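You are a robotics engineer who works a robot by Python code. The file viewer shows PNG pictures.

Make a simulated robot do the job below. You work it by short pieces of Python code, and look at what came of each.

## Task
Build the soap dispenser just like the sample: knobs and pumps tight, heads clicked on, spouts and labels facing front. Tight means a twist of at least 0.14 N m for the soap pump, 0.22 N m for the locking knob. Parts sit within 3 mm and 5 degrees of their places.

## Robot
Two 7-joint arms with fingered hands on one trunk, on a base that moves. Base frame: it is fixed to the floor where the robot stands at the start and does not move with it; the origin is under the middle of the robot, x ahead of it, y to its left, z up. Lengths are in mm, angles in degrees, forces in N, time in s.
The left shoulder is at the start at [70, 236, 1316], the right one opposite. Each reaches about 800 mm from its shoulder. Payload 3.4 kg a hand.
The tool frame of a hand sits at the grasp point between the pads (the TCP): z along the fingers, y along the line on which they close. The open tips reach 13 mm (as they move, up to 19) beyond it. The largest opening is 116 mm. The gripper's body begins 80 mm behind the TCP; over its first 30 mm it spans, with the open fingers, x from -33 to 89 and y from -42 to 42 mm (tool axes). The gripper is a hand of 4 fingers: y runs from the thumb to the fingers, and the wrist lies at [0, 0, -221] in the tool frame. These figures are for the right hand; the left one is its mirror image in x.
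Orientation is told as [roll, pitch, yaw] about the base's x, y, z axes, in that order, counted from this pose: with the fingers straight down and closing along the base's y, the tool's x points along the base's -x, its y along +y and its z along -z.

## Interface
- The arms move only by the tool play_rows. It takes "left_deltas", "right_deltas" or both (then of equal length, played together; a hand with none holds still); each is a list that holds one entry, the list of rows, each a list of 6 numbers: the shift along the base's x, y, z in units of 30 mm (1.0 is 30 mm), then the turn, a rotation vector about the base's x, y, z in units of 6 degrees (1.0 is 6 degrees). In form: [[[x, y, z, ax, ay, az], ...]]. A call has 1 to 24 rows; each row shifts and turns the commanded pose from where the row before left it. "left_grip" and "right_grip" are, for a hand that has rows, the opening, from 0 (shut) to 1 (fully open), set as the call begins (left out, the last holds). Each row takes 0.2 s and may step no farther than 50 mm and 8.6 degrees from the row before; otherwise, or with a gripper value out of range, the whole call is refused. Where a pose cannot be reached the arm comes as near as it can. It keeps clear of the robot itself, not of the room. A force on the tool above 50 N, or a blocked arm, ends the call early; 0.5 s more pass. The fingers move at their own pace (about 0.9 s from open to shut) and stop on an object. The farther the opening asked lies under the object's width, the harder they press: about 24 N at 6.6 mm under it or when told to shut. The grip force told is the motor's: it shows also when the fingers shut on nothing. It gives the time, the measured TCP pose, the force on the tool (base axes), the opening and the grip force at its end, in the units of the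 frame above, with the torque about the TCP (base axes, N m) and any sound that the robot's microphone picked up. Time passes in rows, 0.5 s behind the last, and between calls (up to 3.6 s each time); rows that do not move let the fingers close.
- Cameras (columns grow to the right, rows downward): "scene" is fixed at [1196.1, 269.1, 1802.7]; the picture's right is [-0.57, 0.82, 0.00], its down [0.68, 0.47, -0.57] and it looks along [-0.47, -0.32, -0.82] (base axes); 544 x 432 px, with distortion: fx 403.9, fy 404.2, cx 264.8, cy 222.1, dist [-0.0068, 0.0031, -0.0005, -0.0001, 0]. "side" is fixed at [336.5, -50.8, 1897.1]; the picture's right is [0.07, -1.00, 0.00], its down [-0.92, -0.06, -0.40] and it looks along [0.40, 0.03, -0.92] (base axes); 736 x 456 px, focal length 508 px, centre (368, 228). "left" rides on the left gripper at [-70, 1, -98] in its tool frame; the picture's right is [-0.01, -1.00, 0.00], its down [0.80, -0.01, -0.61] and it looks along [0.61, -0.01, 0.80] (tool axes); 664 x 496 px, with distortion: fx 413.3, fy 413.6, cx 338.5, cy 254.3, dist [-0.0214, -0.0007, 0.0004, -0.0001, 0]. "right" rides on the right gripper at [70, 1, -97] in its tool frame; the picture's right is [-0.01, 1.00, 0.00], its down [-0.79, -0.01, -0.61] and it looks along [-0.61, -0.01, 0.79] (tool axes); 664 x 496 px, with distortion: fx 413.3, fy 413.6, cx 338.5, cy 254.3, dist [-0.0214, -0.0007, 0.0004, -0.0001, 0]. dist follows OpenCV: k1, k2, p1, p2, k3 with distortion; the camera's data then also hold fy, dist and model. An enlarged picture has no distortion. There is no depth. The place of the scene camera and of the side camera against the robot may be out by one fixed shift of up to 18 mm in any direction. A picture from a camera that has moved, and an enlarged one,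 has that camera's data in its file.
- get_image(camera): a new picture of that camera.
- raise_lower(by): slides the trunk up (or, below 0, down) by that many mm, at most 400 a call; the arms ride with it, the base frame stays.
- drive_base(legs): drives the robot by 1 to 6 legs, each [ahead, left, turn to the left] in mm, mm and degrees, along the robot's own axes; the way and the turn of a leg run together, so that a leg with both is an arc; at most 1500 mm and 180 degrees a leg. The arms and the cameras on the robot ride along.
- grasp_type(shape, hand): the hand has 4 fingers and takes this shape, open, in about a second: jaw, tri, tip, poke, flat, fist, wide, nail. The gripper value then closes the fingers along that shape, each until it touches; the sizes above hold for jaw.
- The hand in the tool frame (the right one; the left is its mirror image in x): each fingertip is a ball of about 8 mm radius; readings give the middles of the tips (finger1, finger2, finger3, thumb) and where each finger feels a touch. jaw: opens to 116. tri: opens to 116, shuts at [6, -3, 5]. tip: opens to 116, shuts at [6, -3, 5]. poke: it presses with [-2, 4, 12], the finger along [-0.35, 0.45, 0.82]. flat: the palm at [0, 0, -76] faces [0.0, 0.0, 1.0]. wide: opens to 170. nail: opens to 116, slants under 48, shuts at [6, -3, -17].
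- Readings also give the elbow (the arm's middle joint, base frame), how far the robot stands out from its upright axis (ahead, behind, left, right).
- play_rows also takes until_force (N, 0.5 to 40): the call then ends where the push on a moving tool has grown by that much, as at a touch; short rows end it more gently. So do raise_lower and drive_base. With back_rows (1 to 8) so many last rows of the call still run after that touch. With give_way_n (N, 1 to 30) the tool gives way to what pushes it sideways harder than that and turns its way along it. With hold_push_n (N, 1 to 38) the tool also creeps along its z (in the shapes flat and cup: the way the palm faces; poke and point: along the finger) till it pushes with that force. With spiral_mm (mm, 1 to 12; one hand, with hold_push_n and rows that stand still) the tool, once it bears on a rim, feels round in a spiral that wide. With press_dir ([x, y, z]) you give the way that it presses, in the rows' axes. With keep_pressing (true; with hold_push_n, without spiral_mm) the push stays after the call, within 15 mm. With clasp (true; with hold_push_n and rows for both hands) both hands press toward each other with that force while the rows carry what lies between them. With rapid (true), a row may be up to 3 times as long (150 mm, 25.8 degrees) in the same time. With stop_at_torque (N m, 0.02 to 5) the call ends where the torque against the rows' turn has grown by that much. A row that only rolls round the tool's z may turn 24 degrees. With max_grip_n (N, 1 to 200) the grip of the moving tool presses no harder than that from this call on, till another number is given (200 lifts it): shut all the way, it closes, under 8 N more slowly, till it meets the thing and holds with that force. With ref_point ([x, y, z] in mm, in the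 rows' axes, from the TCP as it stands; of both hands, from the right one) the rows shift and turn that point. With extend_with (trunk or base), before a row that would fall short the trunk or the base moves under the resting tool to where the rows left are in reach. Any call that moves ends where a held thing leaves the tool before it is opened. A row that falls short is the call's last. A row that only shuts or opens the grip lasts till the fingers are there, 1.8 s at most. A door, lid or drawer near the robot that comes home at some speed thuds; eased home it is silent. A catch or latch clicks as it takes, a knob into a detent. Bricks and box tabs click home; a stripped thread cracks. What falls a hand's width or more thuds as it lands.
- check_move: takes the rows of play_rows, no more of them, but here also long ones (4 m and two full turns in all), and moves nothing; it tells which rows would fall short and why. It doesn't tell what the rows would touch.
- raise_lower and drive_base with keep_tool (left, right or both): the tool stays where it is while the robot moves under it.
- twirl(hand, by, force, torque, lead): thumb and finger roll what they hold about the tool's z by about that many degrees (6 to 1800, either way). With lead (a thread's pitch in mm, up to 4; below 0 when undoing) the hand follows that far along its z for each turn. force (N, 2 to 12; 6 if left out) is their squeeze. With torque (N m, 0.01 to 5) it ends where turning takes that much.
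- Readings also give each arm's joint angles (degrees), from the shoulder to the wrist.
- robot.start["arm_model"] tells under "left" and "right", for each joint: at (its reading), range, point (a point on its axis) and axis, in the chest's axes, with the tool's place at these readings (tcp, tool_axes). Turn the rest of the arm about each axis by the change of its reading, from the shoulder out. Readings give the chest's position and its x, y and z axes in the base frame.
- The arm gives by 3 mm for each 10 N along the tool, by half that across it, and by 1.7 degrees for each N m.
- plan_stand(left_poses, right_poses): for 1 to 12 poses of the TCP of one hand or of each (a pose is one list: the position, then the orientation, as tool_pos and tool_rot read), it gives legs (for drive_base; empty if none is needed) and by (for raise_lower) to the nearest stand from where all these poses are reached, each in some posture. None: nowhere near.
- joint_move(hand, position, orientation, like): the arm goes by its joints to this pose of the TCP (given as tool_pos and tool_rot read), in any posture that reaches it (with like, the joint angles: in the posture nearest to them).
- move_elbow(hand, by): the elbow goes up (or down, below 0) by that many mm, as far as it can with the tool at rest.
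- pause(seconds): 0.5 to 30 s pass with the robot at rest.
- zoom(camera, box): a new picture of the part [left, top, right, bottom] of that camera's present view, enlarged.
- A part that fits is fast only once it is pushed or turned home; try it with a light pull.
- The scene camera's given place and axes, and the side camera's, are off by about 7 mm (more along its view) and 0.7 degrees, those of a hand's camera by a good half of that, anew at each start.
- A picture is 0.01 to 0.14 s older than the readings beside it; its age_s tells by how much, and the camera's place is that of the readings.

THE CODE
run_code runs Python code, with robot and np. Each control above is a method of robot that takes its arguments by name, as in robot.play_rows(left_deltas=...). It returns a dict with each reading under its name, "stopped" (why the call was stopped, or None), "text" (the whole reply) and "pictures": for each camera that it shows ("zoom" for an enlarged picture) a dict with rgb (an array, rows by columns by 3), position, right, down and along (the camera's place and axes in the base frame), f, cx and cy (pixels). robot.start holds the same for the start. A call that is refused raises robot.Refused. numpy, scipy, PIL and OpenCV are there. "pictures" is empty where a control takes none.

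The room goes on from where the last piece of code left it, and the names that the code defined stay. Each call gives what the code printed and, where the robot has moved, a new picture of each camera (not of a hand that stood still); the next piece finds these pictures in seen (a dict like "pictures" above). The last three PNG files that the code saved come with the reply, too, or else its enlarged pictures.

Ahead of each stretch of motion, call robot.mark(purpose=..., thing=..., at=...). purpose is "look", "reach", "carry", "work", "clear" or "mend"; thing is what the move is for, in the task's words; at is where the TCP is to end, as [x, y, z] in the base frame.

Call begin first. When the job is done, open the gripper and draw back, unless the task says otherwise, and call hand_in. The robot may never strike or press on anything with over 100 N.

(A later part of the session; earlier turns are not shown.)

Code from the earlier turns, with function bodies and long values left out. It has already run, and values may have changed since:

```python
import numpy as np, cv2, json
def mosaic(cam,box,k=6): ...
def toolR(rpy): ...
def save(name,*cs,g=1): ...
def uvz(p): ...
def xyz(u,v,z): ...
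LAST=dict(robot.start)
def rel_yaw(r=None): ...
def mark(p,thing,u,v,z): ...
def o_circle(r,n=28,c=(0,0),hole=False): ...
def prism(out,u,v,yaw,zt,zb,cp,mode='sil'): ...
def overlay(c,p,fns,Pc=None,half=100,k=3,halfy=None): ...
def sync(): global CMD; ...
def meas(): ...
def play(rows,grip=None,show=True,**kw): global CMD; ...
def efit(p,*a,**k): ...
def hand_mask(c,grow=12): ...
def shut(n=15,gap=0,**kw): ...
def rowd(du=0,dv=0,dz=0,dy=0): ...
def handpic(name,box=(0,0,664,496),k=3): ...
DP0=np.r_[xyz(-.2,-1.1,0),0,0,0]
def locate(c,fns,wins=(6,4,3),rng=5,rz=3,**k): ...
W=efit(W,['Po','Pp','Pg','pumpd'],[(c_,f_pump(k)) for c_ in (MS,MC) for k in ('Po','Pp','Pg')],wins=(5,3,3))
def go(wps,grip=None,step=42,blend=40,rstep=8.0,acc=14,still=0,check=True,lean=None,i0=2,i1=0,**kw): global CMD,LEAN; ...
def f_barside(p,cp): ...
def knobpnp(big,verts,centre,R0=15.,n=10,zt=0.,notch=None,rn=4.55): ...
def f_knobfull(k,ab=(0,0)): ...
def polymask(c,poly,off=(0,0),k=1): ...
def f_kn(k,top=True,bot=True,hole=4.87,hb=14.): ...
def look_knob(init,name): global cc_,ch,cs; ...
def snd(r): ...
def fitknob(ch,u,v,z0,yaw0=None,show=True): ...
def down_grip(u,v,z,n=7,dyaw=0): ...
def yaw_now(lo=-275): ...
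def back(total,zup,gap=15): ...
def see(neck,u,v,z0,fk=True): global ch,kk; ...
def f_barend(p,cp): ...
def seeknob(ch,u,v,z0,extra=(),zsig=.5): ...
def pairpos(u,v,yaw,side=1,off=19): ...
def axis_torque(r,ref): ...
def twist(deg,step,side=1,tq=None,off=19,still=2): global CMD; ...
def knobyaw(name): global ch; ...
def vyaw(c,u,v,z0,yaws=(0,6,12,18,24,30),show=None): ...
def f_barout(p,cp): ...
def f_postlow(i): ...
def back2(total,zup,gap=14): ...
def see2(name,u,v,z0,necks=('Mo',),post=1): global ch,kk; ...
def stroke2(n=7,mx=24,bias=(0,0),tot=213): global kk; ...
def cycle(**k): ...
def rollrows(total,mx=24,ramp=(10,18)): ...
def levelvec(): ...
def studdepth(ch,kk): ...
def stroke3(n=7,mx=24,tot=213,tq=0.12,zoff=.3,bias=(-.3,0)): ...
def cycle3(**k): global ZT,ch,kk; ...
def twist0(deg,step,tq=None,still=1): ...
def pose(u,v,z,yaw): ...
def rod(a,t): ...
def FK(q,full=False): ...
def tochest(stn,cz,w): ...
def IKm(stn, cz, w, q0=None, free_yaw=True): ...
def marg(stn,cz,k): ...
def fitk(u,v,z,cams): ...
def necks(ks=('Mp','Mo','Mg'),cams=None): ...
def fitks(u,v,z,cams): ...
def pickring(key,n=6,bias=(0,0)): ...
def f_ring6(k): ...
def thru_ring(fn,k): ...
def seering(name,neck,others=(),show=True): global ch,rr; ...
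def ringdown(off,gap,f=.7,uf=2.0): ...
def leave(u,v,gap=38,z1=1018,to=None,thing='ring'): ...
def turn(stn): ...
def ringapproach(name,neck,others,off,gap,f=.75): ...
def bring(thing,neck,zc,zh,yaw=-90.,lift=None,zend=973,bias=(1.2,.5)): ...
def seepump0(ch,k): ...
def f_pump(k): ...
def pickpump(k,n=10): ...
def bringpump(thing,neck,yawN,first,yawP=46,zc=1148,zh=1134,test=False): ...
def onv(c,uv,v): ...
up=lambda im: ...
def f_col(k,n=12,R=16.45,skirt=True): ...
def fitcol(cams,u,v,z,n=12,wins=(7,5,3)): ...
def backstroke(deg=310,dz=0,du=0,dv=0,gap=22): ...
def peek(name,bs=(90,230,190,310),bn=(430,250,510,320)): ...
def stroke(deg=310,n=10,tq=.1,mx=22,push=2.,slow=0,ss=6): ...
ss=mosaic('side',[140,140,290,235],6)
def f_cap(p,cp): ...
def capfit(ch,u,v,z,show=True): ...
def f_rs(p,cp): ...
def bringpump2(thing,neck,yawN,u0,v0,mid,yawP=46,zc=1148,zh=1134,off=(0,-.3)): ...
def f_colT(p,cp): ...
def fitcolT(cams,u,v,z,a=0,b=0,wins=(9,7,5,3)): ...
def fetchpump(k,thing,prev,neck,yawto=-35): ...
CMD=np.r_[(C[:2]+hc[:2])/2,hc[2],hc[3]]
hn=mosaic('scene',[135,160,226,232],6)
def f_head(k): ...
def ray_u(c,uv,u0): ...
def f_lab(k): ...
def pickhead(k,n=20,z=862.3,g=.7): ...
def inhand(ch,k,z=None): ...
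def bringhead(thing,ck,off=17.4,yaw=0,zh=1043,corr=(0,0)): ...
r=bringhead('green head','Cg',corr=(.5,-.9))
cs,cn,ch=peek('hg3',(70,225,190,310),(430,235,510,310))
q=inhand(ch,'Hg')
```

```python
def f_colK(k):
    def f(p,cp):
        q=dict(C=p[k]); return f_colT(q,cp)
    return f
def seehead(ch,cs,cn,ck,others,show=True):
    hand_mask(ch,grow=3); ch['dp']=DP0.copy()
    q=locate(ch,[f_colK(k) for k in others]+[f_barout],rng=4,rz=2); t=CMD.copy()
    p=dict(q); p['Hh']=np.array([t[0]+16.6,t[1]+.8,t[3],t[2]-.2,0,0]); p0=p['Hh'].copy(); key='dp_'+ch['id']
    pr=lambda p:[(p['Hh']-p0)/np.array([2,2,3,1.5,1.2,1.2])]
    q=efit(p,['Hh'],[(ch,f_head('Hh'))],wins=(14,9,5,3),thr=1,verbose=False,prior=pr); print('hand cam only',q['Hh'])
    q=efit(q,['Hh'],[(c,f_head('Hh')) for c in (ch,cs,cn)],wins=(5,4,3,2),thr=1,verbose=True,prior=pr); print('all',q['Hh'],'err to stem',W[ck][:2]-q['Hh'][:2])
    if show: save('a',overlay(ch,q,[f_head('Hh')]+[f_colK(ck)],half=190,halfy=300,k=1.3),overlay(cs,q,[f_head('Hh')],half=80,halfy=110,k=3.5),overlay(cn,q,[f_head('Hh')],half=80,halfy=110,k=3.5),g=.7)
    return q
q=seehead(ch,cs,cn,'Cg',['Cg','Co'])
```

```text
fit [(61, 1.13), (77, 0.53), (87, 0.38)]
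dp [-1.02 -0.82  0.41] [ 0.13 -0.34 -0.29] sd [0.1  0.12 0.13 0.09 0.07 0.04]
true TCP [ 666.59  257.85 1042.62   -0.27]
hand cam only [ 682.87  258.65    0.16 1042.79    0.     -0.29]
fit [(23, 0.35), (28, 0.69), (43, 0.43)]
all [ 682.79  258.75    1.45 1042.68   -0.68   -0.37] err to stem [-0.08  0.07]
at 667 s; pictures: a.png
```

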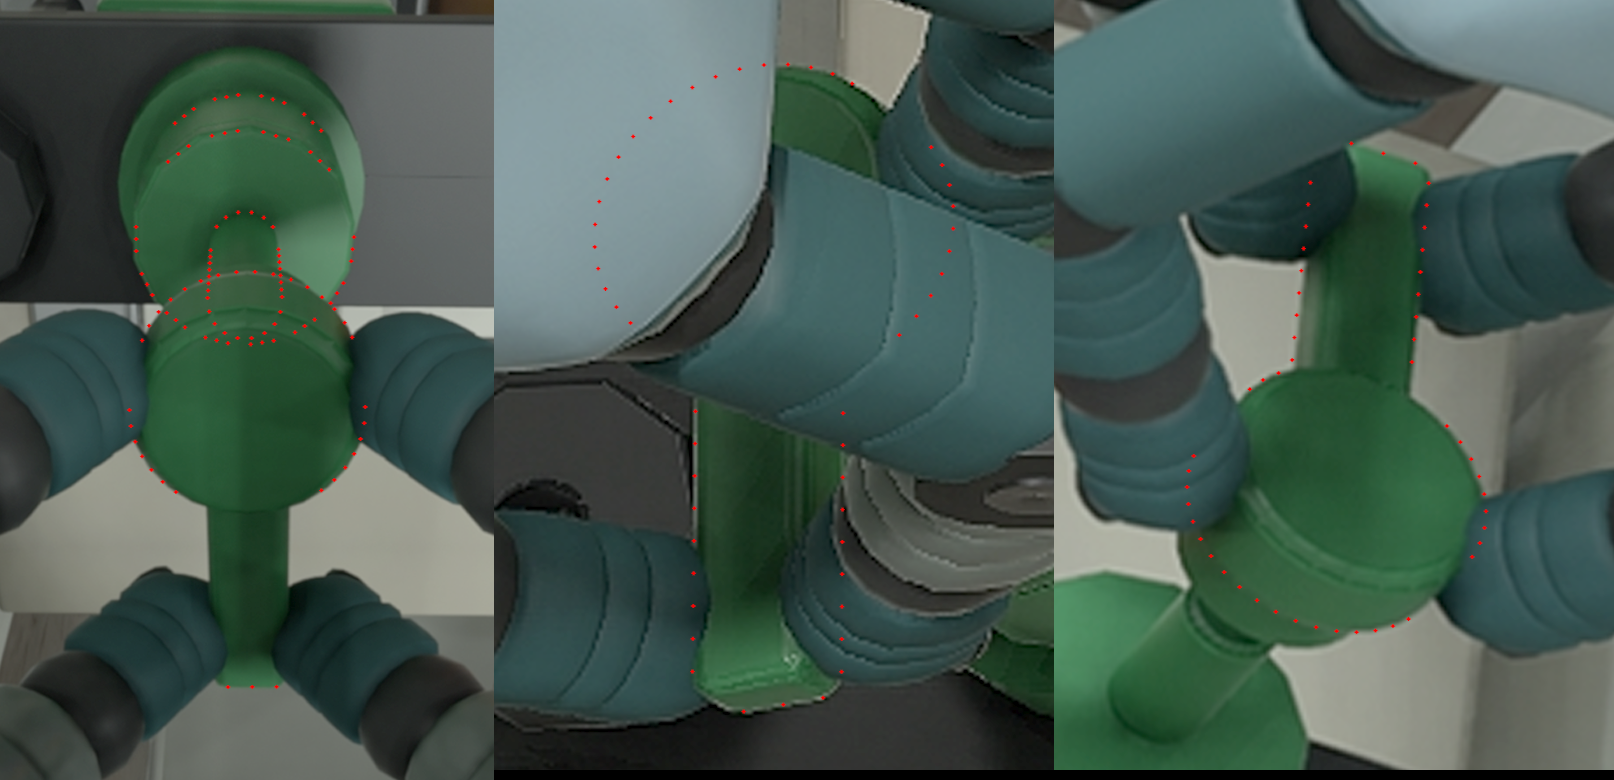

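```python
def headref(off=16.3):
    R=toolR(LAST['left_tool_rot']); return [float(a) for a in -R[:,0]*off]
rows=[rowd(0,0,-2,-.7),rowd(0,0,-2.5,-.7)]+[rowd(0,0,-2.5)]*3+[rowd(0,0,-2)]*5
r=play(rows,until_force=3,ref_point=headref()); snd(r); print(r['left_fingertips'],meas())
cs,cn,ch=peek('hg4',(70,225,190,310),(430,235,510,310))
q=seehead(ch,cs,cn,'Cg',['Co'])
```

```text
t 669.4 uvz [ 667.48  259.12 1029.4 ] rot [0.0, -0.2, 11.4] yaw -1.0 F [0.5, 0.8, 0.4] M [-0.02, 0.04, 0.01] gap 18.0 gf 20.4 stopped stopped in row 8 (left hand): the force on the tool changed by as much as was asked; the commanded pose now lies on the row's line, as far along as the tool got
    left_touch: [[-18.1, 13.2, 3.5], [18.8, 4.5, 4.1], [19.3, -4.6, 4.4], [-17.5, -12.5, 3.0]] | left joints allow a turn about the tool's z of: [240.0, -120.0] | stopped in row 8 (left hand): the force on the tool changed by as much as was asked; the commanded pose now lies on the row's line, as far along as the tool got
[[-18.8, 17.8, 3.8], [19.4, 10.0, 3.6], [18.8, -10.9, 4.3], [-18.4, -16.8, 2.6]] [ 667.48  259.12 1029.4    -0.98]
fit [(82, 0.49), (78, 0.31)]
dp [-1.28 -0.34  0.73] [-0.03 -0.36 -0.18] sd [0.09 0.14 0.15 0.1  0.07 0.05]
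true TCP [ 666.19  259.1  1029.86   -1.26]
hand cam only [ 682.42  259.69   -0.86 1030.08   -0.06   -0.3 ]
fit [(23, 0.35), (28, 0.56), (43, 0.54)]
all [ 682.07  259.63    0.7  1029.64   -0.23   -0.35] err to stem [ 0.64 -0.81]
at 669 s; pictures: scene, left, side, a.png
```

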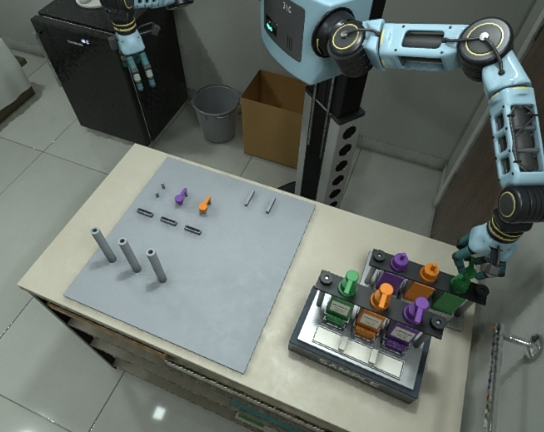

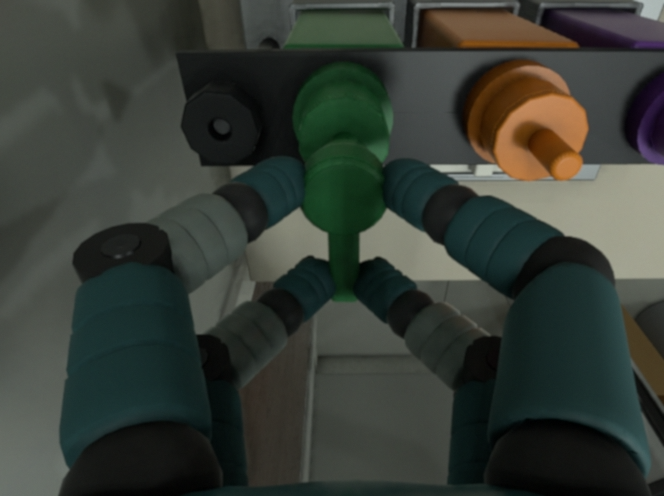

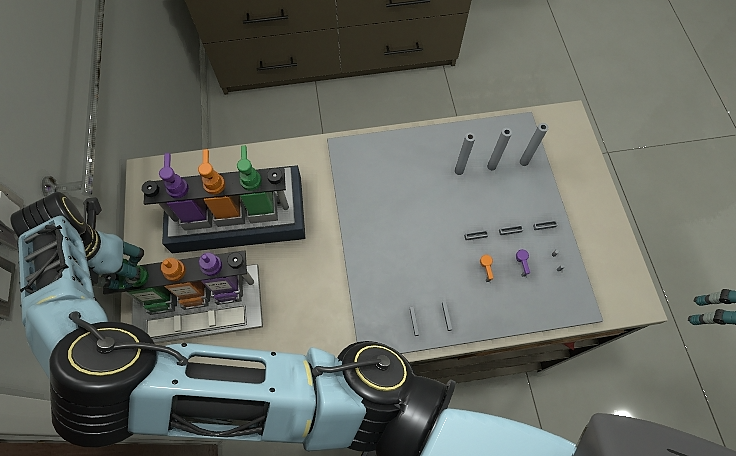

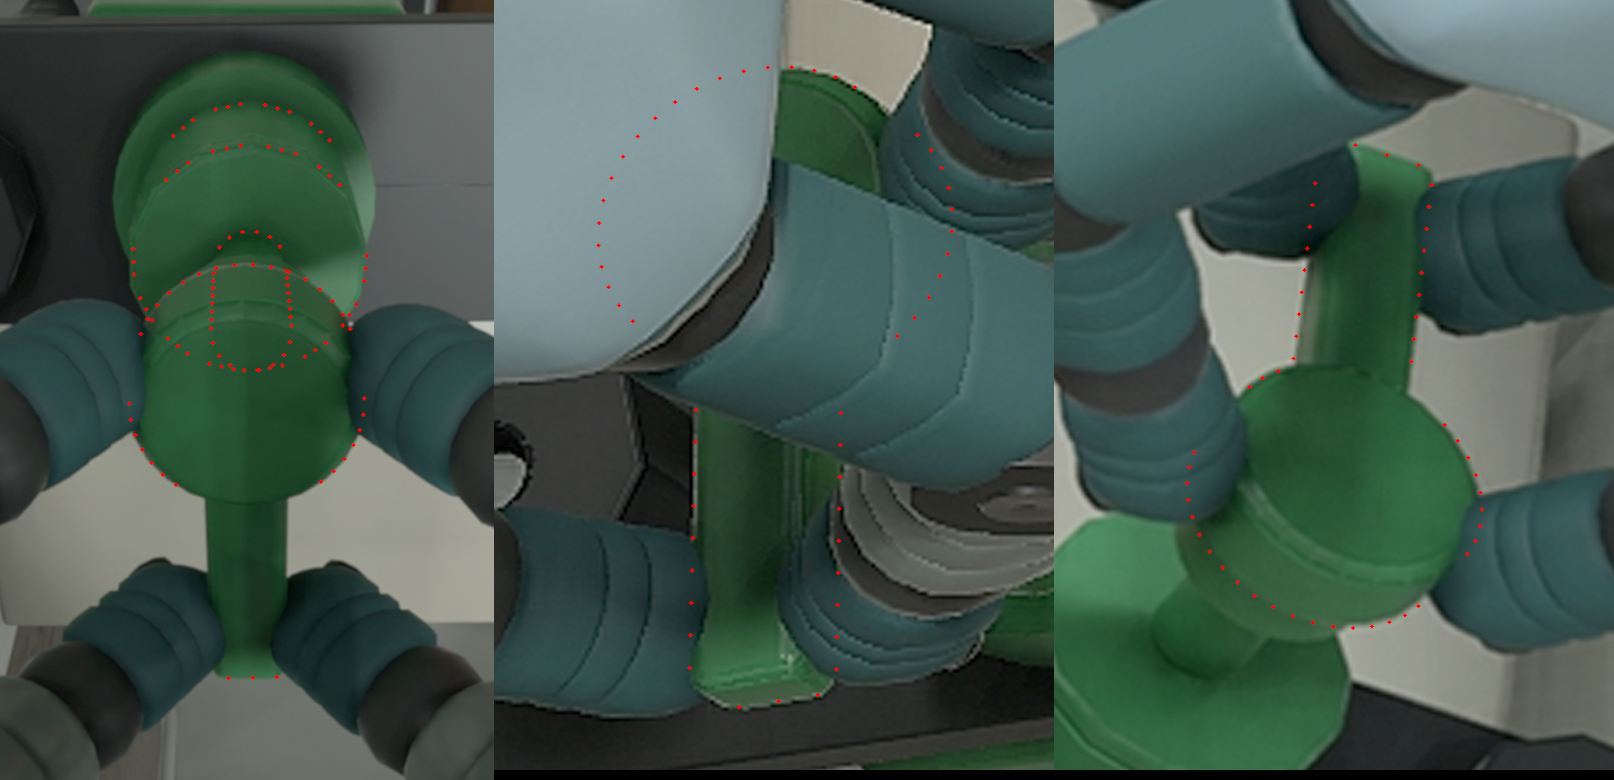

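```python
def f_slv(k):
    def f(p,cp):
        R,h=p['slv']; u,v,yaw,z=p[k][:4]; P,Tn,w=prism(o_circle(R,48),u,v,0,z,z-h,cp,'bot')
        d=(cp-xyz(u,v,z))[:2]; d/=np.linalg.norm(d); n=(P-xyz(u,v,0))[:,:2]/R; return P,Tn,w*(n@d>.75)
    return f
p=dict(W); p['slv']=np.array([9.5,19.])
q2=efit(p,['slv'],[(hn,f_slv(k)) for k in ('Ho','Hp','Hg')]+[(ss,f_slv(k)) for k in ('So','Sp','Sg')],wins=(5,4,3,2),thr=1); print(q2['slv']); W['slv']=q2['slv']
q['slv']=q2['slv']
save('a',overlay(hn,q2,[f_slv('Hp')],half=50,k=5),overlay(ss,q2,[f_slv('So')],half=50,k=5),overlay(cn,q,[f_slv('Hh')],half=50,k=5),g=.8)
```

```text
fit [(11, 0.08), (11, 0.16), (11, 0.16), (11, 0.31), (12, 0.12), (11, 0.23)]
[10.17 18.33]
at 669 s; pictures: a.png
```

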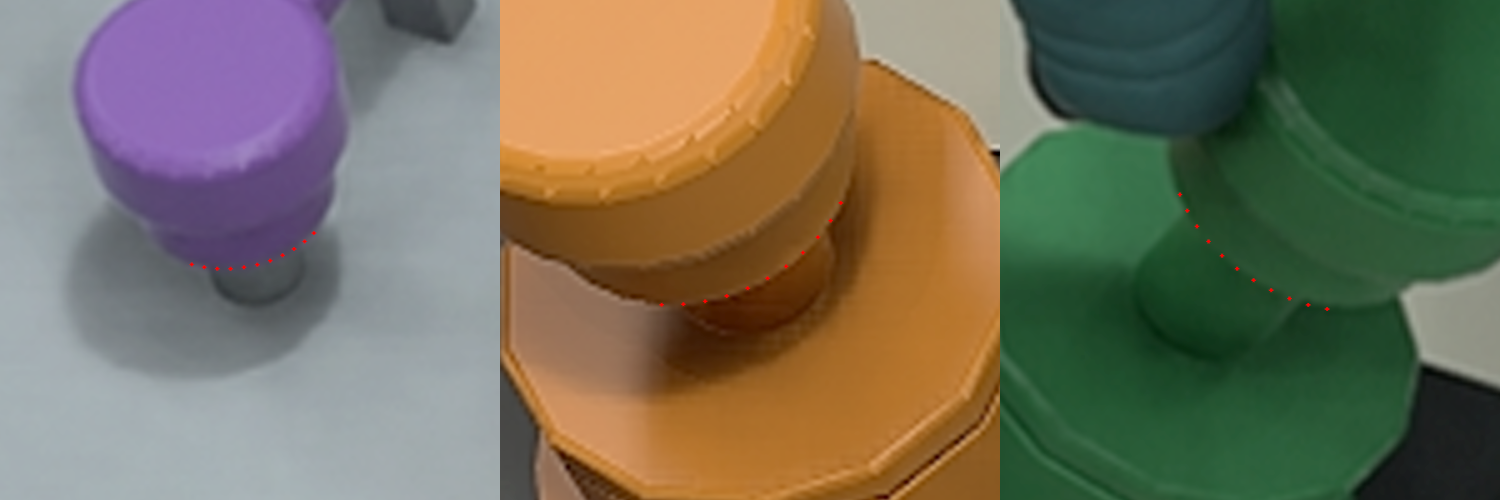

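```python
mark('work','green head',666.4,258.5,1023.5)
rows=[rowd(.35,-.45,-.3)]+[rowd(0,0,-1.5)]*9
r=play(rows,until_force=16); snd(r); print(r['left_fingertips'],meas()); print([l for l in r['text'].split('\n') if not l.startswith(('left','right','trunk','robot','stands','chest','time'))])
cs,cn,ch=peek('hg5',(70,225,190,310),(430,235,510,310))
q=seehead(ch,cs,cn,'Cg',['Co'])
```

```text
t 671.7 uvz [ 668.25  258.44 1021.5 ] rot [0.2, -0.6, 11.6] yaw -0.8 F [1.0, 2.7, 11.7] M [0.08, -0.21, 0.02] gap 17.7 gf 20.1 stopped None
    left_touch: [[-17.8, 12.7, 4.1], [17.5, 4.5, 4.3], [18.3, -4.7, 3.9], [-18.0, -11.6, 2.9]] | left joints allow a turn about the tool's z of: [240.0, -120.0] | heard: snap
   >> heard: snap
[[-18.8, 17.8, 3.8], [19.4, 10.0, 3.6], [18.8, -10.9, 4.3], [-18.8, -16.4, 3.3]] [ 668.25  258.44 1021.5    -0.78]
['heard: snap']
fit [(82, 0.56), (63, 0.28)]
dp [-1.35 -0.01  0.48] [-0.01 -0.26 -0.29] sd [0.08 0.13 0.14 0.1  0.07 0.04]
true TCP [ 666.27  258.62 1022.49   -1.16]
hand cam only [ 682.32  259.33   -0.98 1023.52   -0.05   -1.9 ]
fit [(22, 0.54), (28, 0.79), (42, 0.44)]
all [ 682.11  259.3     0.71 1023.22   -0.27   -1.87] err to stem [ 0.6  -0.49]
at 672 s; pictures: scene, left, side, a.png
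```

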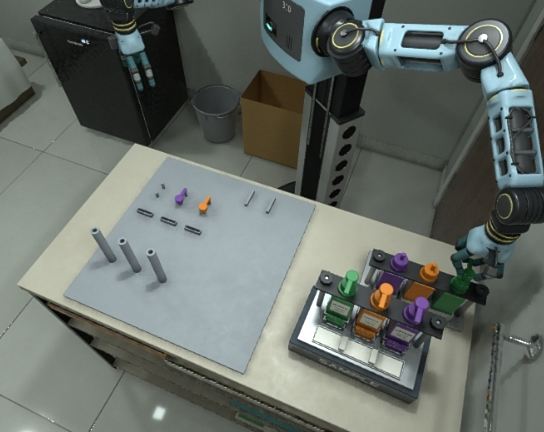

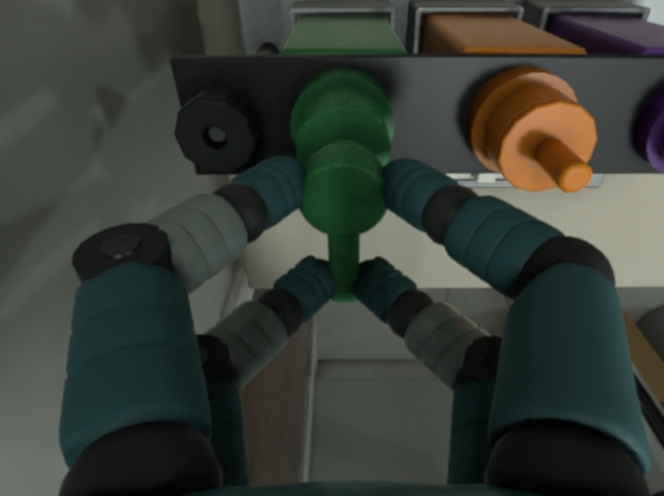

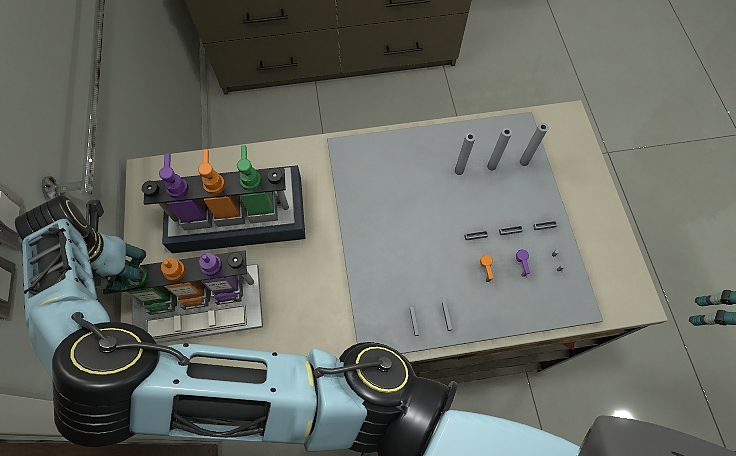

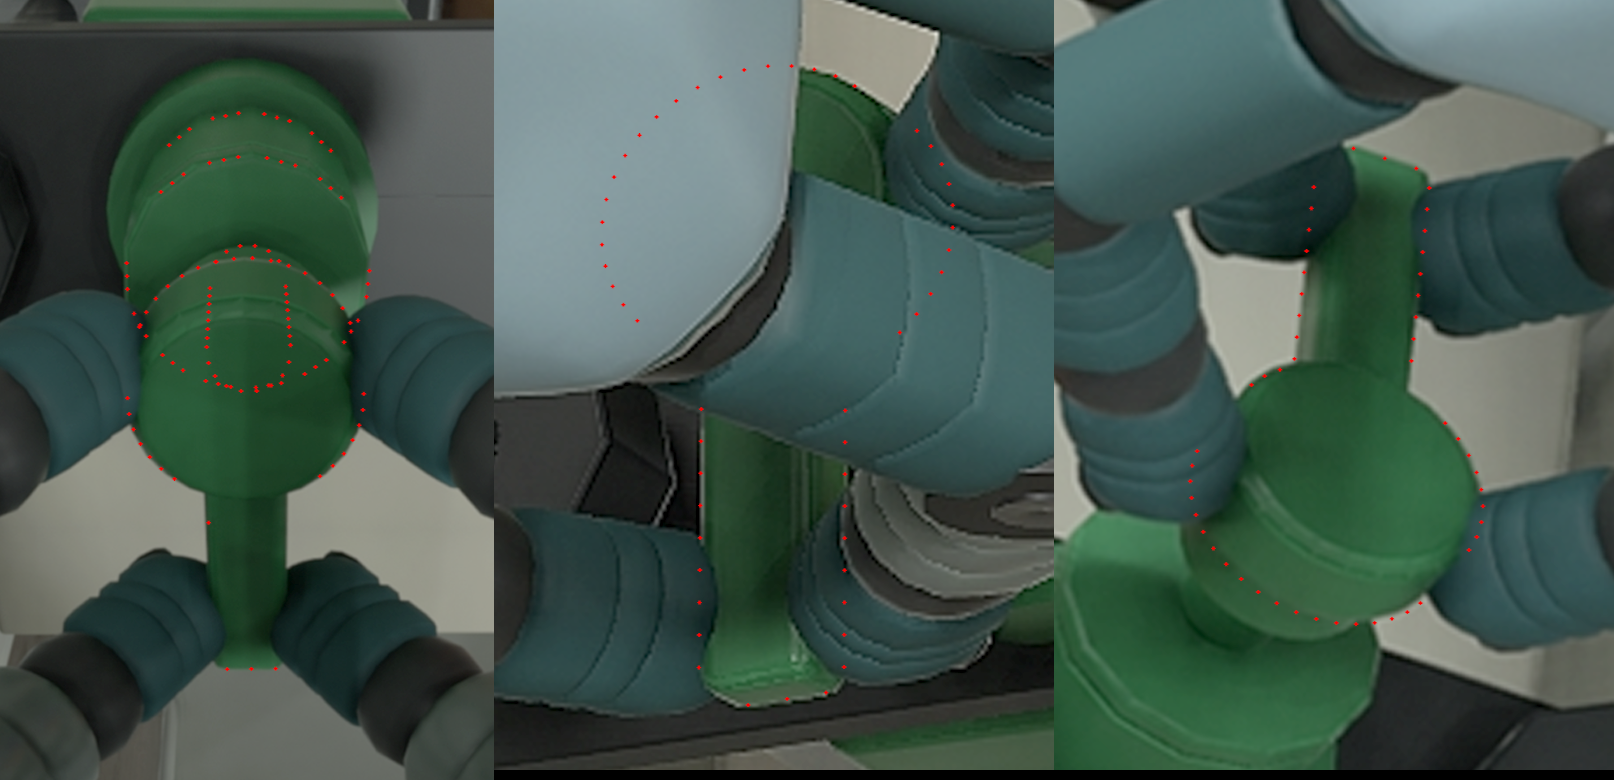

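```python
r=play([rowd(0,0,2)]*3+[rowd(0,0,1.2)]+[[0.]*6]*2); snd(r); print(r['left_fingertips'],meas())
cs,cn,ch=peek('hg6',(70,225,190,310),(430,235,510,310))
q=seehead(ch,cs,cn,'Cg',['Co'])
```

```text
t 673.8 uvz [ 666.75  259.08 1023.9 ] rot [-0.1, -0.1, 11.4] yaw -1.0 F [0.2, 0.8, -0.7] M [0.01, -0.01, 0.03] gap 17.8 gf 20.2 stopped None
    left_mean force: [0.21, 0.29, 0.82] | left_touch: [[-17.9, 12.9, 3.9], [18.0, 4.3, 4.2], [19.3, -4.7, 4.0], [-18.0, -11.9, 3.0]] | left joints allow a turn about the tool's z of: [240.0, -120.0]
[[-18.8, 17.8, 3.8], [19.4, 10.0, 3.6], [18.8, -10.9, 4.3], [-18.8, -16.4, 3.3]] [ 666.75  259.08 1023.9    -0.98]
fit [(81, 0.63), (66, 0.34)]
dp [-0.35 -0.87  1.55] [-0.   -0.35 -0.25] sd [0.09 0.13 0.14 0.1  0.07 0.05]
true TCP [ 666.32  258.27 1023.75   -1.22]
hand cam only [ 682.64  258.95   -0.76 1024.06   -0.02   -0.46]
fit [(24, 0.35), (26, 1.09), (45, 0.44)]
all [ 682.46  258.96    1.06 1023.77   -0.36   -0.47] err to stem [ 0.25 -0.15]
at 674 s; pictures: scene, side, a.png
```

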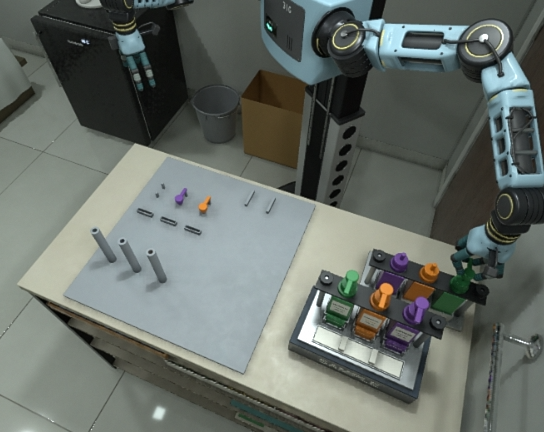

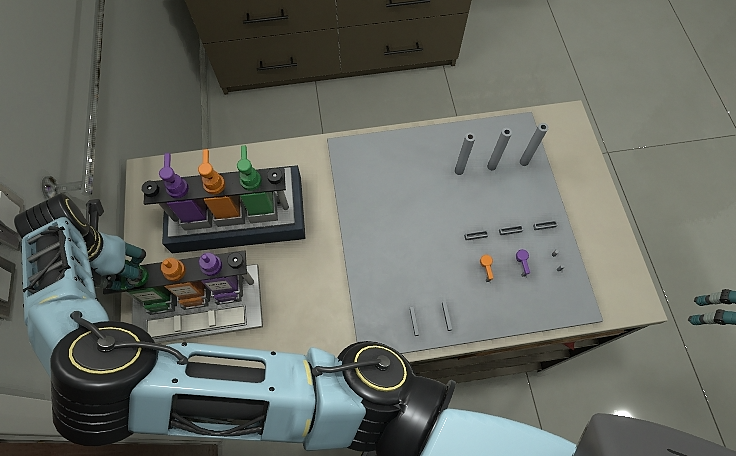

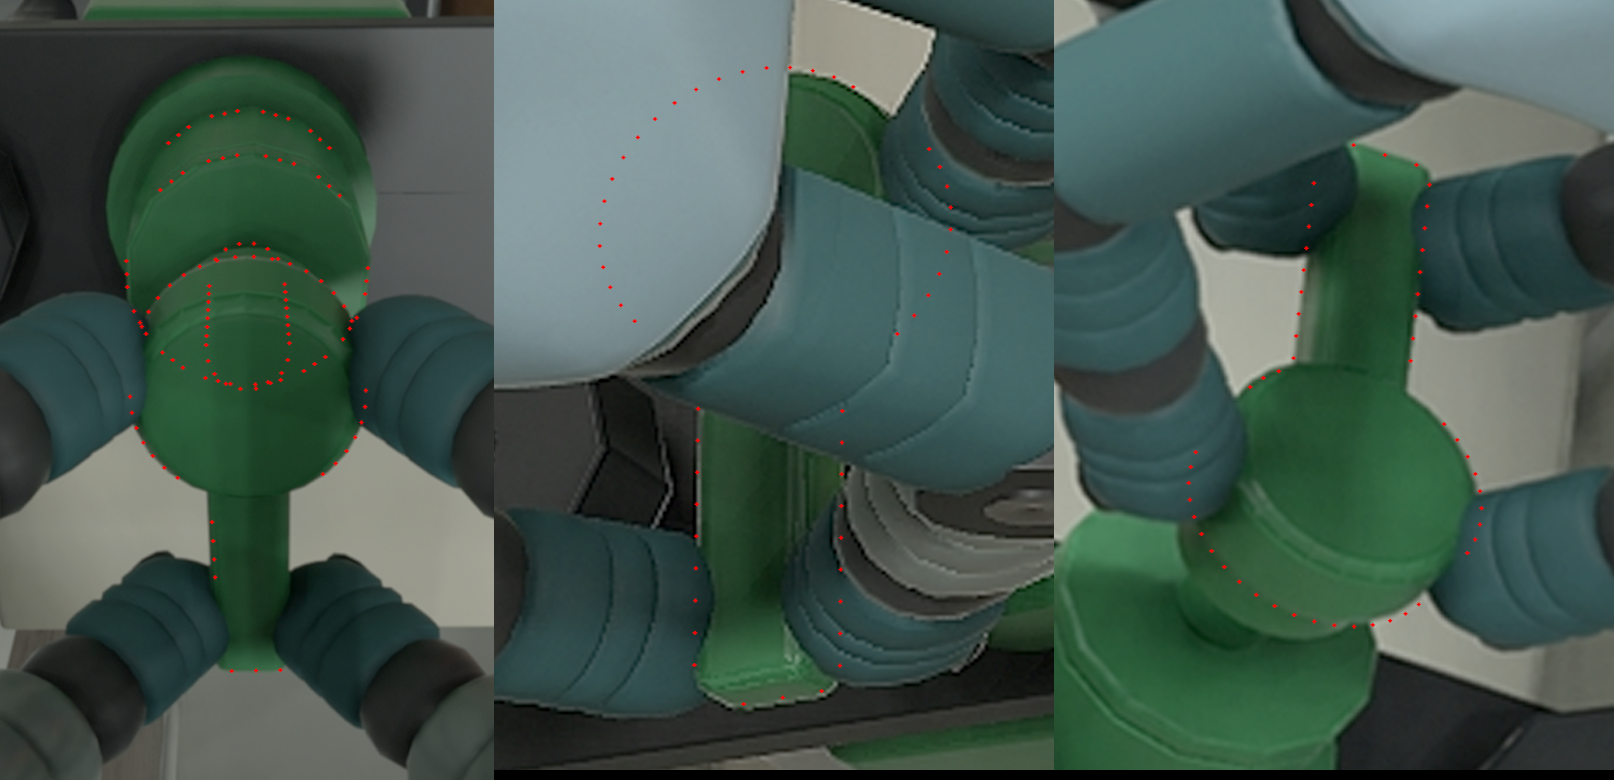

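```python
r=play([rowd(0,0,.7)]*3+[[0.]*6]*2,until_force=4); snd(r); print(r['left_fingertips'],meas())
cs,cn,ch=peek('hg7',(70,225,190,310),(430,235,510,310))
q=seehead(ch,cs,cn,'Cg',['Co'],show=False)
```

```text
t 675.0 uvz [ 666.3   257.95 1022.7 ] rot [-0.1, 0.0, 11.4] yaw -1.0 F [-0.5, -0.3, -3.0] M [0.01, 0.02, 0.04] gap 17.7 gf 20.2 stopped None
    left_mean force: [0.19, 0.06, -2.34] | left_touch: [[-17.4, 12.3, 4.4], [18.1, 5.2, 3.5], [18.6, -4.9, 4.2], [-18.0, -12.0, 2.8]] | left joints allow a turn about the tool's z of: [240.0, -120.0]
[[-18.8, 17.8, 3.8], [19.4, 10.0, 3.6], [18.8, -10.9, 4.3], [-18.8, -16.4, 3.3]] [ 666.3   257.95 1022.7    -0.98]
fit [(82, 0.58), (70, 0.34)]
dp [-0.56 -0.72  1.65] [-0.   -0.35 -0.26] sd [0.08 0.13 0.14 0.1  0.07 0.05]
true TCP [ 665.39  258.08 1024.36   -1.22]
hand cam only [ 681.77  258.73   -0.91 1024.46   -0.02   -0.06]
fit [(24, 0.57), (27, 0.69), (42, 0.55)]
all [ 681.43  258.72    0.84 1023.92   -0.36    0.08] err to stem [1.27 0.09]
at 675 s; pictures: scene, side, 2795_zoom.png, 2796_zoom.png, 2797_zoom.png
```

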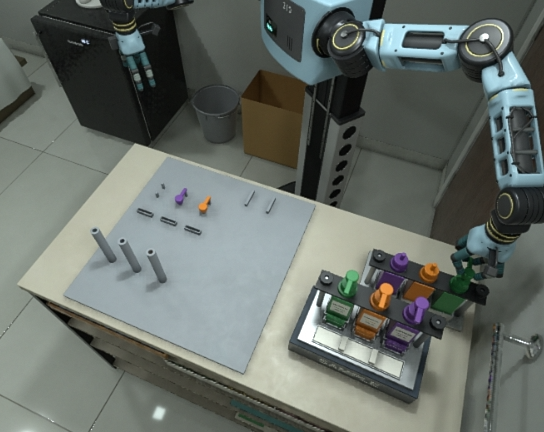

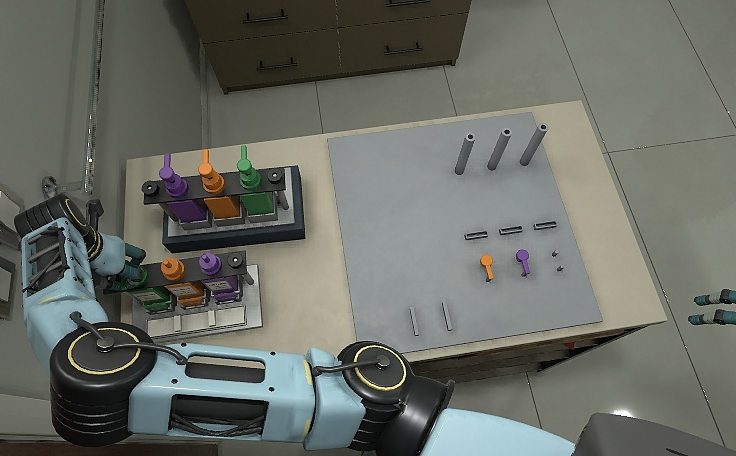

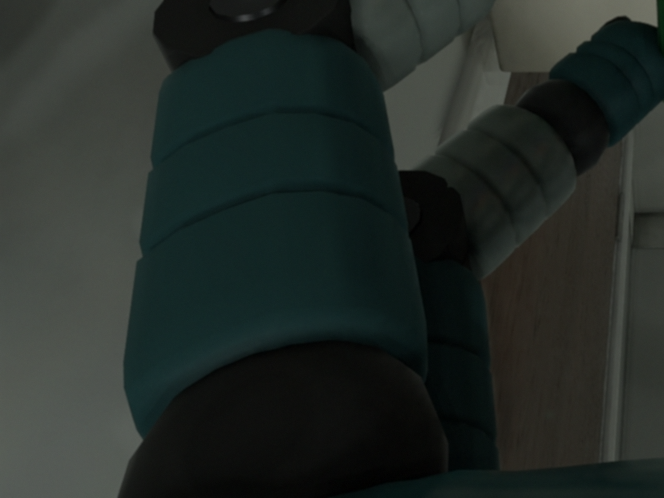

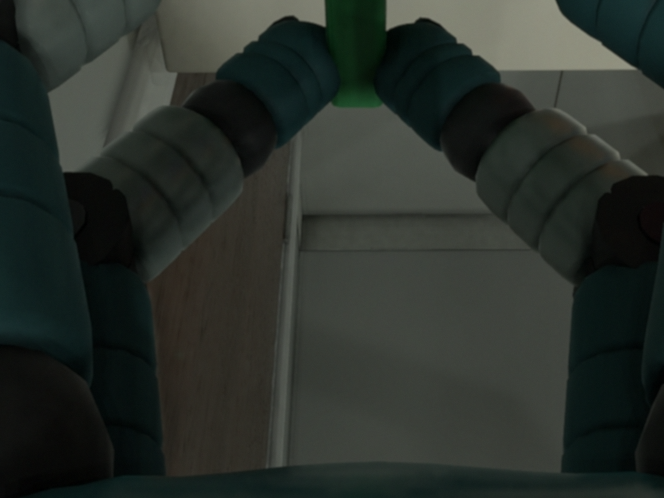

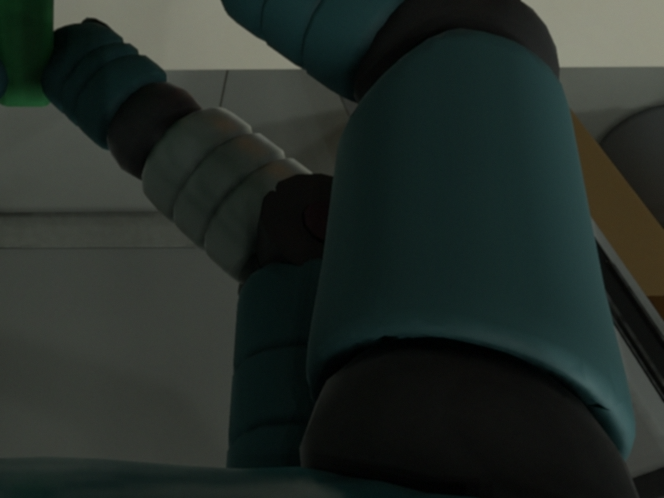

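```python
def fetchhead(k,thing,prev,nb):
    mark('clear',prev,CMD[0],CMD[1],1054)
    r=play([[0.]*6],grip=42); snd(r); sync()
    u,v=pairpos(*W[k][:2],0,side=-1)
    mark('reach',thing,u,v,862)
    w=[(CMD[0],CMD[1],1058,CMD[3]),(690,-40,1050,0),(690,-320,975,0),(u+.5,v+.5,935,0),(u+.5,v+.5,893,0)]
    r=go(w,blend=[12,60,70,25],step=46,still=1); print(r['left_joint angles']); assert not r['stopped']
    ch=handpic('h0'+k,(0,0,664,496),2); hand_mask(ch)
    q=locate(ch,[f_head(x) for x in [k]+nb]); return ch,q
ch,q=fetchhead('Ho','orange head','green head',['Hp'])
cs=mosaic('side',[95,235,270,335],6); cn=mosaic('scene',[360,232,500,319],6); cs['id']='cs15'; cn['id']='cn15'
def headfinal(k,ck,cams):
    p=dict(W); p[k]=np.r_[W[ck][:2],0,1023.8,0,0]
    q=efit(p,[k],[(c,f_head(k)) for c in cams],wins=(7,5,3,2),thr=1); W[k]=q[k].copy(); print(k,q[k]); return q
q2=headfinal('Fg','Cg',[cs,cn])
save('a',overlay(ch,q,[f_head('Ho')],half=250,k=1.4),g=.8); save('b',cs,cn,g=.8)
```

```text
t 676.2 uvz [ 665.89  258.45 1023.2 ] rot [-0.1, 0.0, 11.4] yaw -1.0 F [-0.9, 1.4, 1.1] M [-0.01, 0.02, 0.02] gap 43.3 gf 0.0 stopped None
    left_mean force: [0.22, 0.54, -1.08] | left joints allow a turn about the tool's z of: [240.0, -120.0]
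t 681.8 uvz [ 625.27 -435.99  894.1 ] rot [0.0, -0.1, 12.1] yaw -0.3 F [0.5, -1.0, -0.6] M [0.0, -0.04, -0.01] gap 42.4 gf 0.2 stopped None
    left joints allow a turn about the tool's z of: [360.0, -30.0]
    rows 21 meas-cmd [ 0.25  0.01  1.1  -0.28] tilt [-0.  -0.1]
[31.6, 28.6, -43.9, 98.6, 41.9, -101.7, 171.3]
fit [(33, 0.41), (34, 0.49)]
dp [-1.59 -1.36  1.15] [-0.04 -0.03 -0.05] sd [0.14 0.11 0.22 0.13 0.14 0.08]
true TCP [ 623.62 -437.03  895.46   -0.35]
fit [(52, 0.23), (52, 0.24)]
Fg [ 682.36  259.39    0.63 1023.71   -3.38    0.31]
at 682 s; pictures: scene, left, side, a.png, b.png
```

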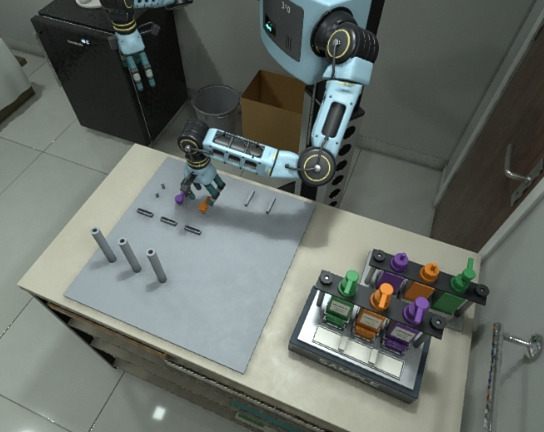

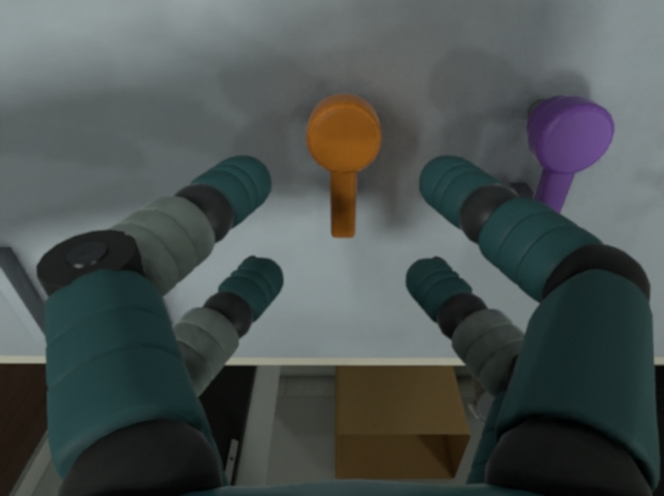

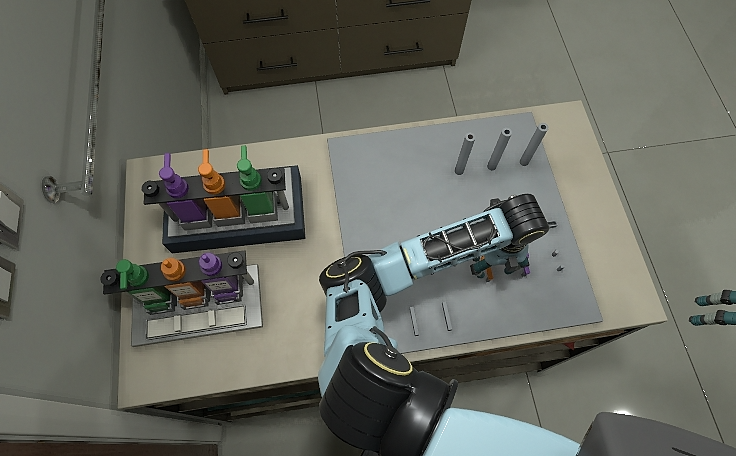

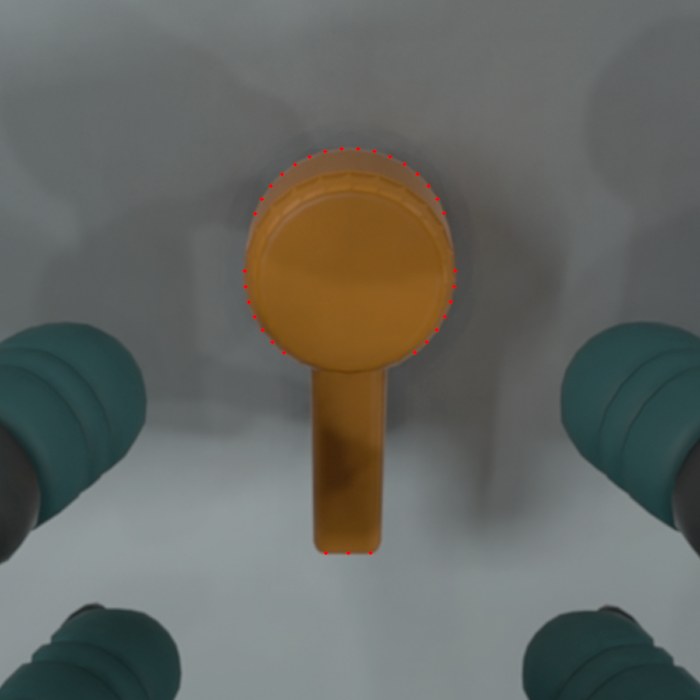

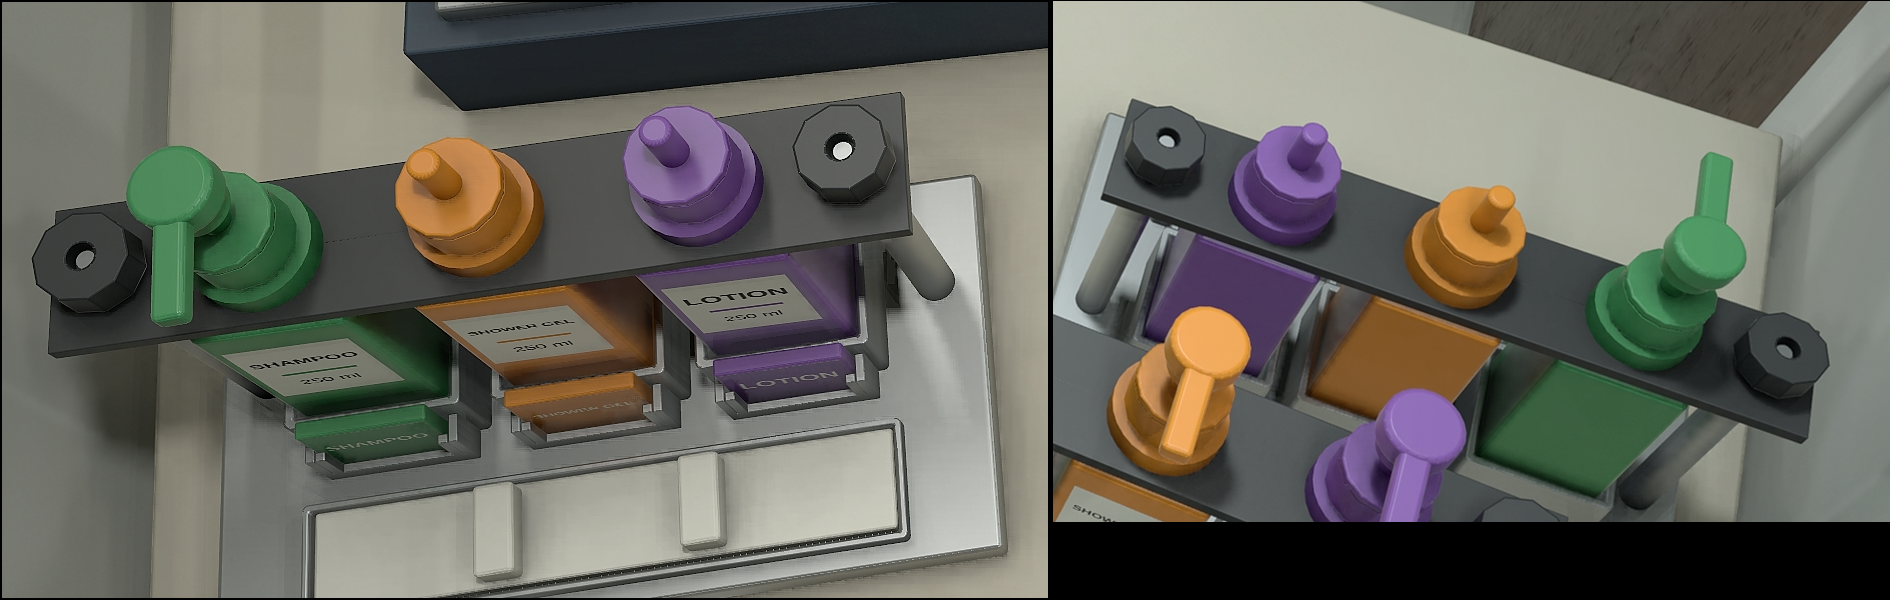

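```python
r=pickhead('Ho',g=.5)
ch=handpic('hho1',(0,0,664,496),2); hand_mask(ch)
q=locate(ch,[f_head('Ho'),f_head('Hp')])
d=W['Ho'][[0,1,3]]-CMD[:3]; print('head - TCP',d)
assert 16.5<d[0]<21 and abs(d[1])<1.6 and abs(d[2])<2
r=shut(20); print(r.get('left_touch'))
r=bringhead('orange head','Co',off=d[0]-1,corr=(-.3,-.6))
cs,cn,ch=peek('ho3',(110,220,230,305),(400,225,480,300))
q=seehead(ch,cs,cn,'Co',['Co','Cp'])
```

```text
t 683.1 uvz [ 626.12 -435.36  860.9 ] rot [0.1, -0.1, 12.1] yaw -0.3 F [-0.4, -0.4, -0.1] M [0.0, 0.01, -0.01] gap 37.3 gf 0.1 stopped None
    left joints allow a turn about the tool's z of: [360.0, -30.0]
None
fit [(42, 0.31), (19, 0.64)]
dp [ 0.07 -0.4   0.68] [-0.03 -0.01  0.01] sd [0.1  0.06 0.19 0.12 0.13 0.09]
true TCP [ 625.06 -435.84  861.58   -0.28]
head - TCP [18.46 -0.66  0.37]
t 684.6 uvz [ 626.12 -435.36  861.  ] rot [0.0, -0.1, 12.1] yaw -0.3 F [0.4, -0.1, -0.1] M [0.01, 0.0, -0.03] gap 18.2 gf 7.0 stopped None
    left_mean force: [0.22, -0.11, 0.02] | left_touch: [-, [19.4, 5.3, 5.6], [18.7, -3.9, 5.8], [-18.0, -13.5, 5.8]] | left joints allow a turn about the tool's z of: [360.0, -30.0]
    tips [[-18.9, 20.9, 5.7], [19.4, 12.9, 5.1], [19.0, -10.4, 4.7], [-17.5, -19.7, 4.4]]
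[None, [19.4, 5.3, 5.6], [18.7, -3.9, 5.8], [-18.0, -13.5, 5.8]]
t 690.0 uvz [ 667.25  186.28 1042.9 ] rot [0.1, 0.0, 12.7] yaw 0.3 F [-0.1, -0.4, 0.8] M [0.01, 0.0, -0.03] gap 18.2 gf 20.5 stopped None
    left_mean force: [-0.08, 0.33, -0.24] | left_touch: [[-18.3, 13.2, 3.6], [18.9, 6.3, 4.0], [19.0, -3.4, 4.0], [-16.8, -12.0, 4.2]] | left joints allow a turn about the tool's z of: [250.0, -90.0]
    rows 22 meas-cmd [ 2.16 -1.66 -0.1   0.32] tilt [0.1 0. ]
[-54.7, 42.6, 85.3, 94.0, 64.4, -110.5, 81.2] [[-19.2, 17.7, 4.7], [19.2, 10.0, 4.4], [19.1, -8.5, 4.2], [-17.3, -15.5, 3.7]]
fit [(61, 0.81), (74, 0.46), (106, 0.28)]
dp [-0.13 -1.38  0.79] [ 0.06 -0.07 -0.23] sd [0.09 0.1  0.12 0.06 0.07 0.03]
true TCP [ 665.95  187.47 1042.99   -0.03]
hand cam only [ 683.64  188.02    0.   1043.95   -0.07    0.59]
fit [(22, 0.41), (26, 0.52), (43, 0.54)]
all [ 683.57  188.03   -0.   1043.96   -0.22    0.4 ] err to stem [-0.72  0.51]
at 690 s; pictures: scene, left, side, a.png
```

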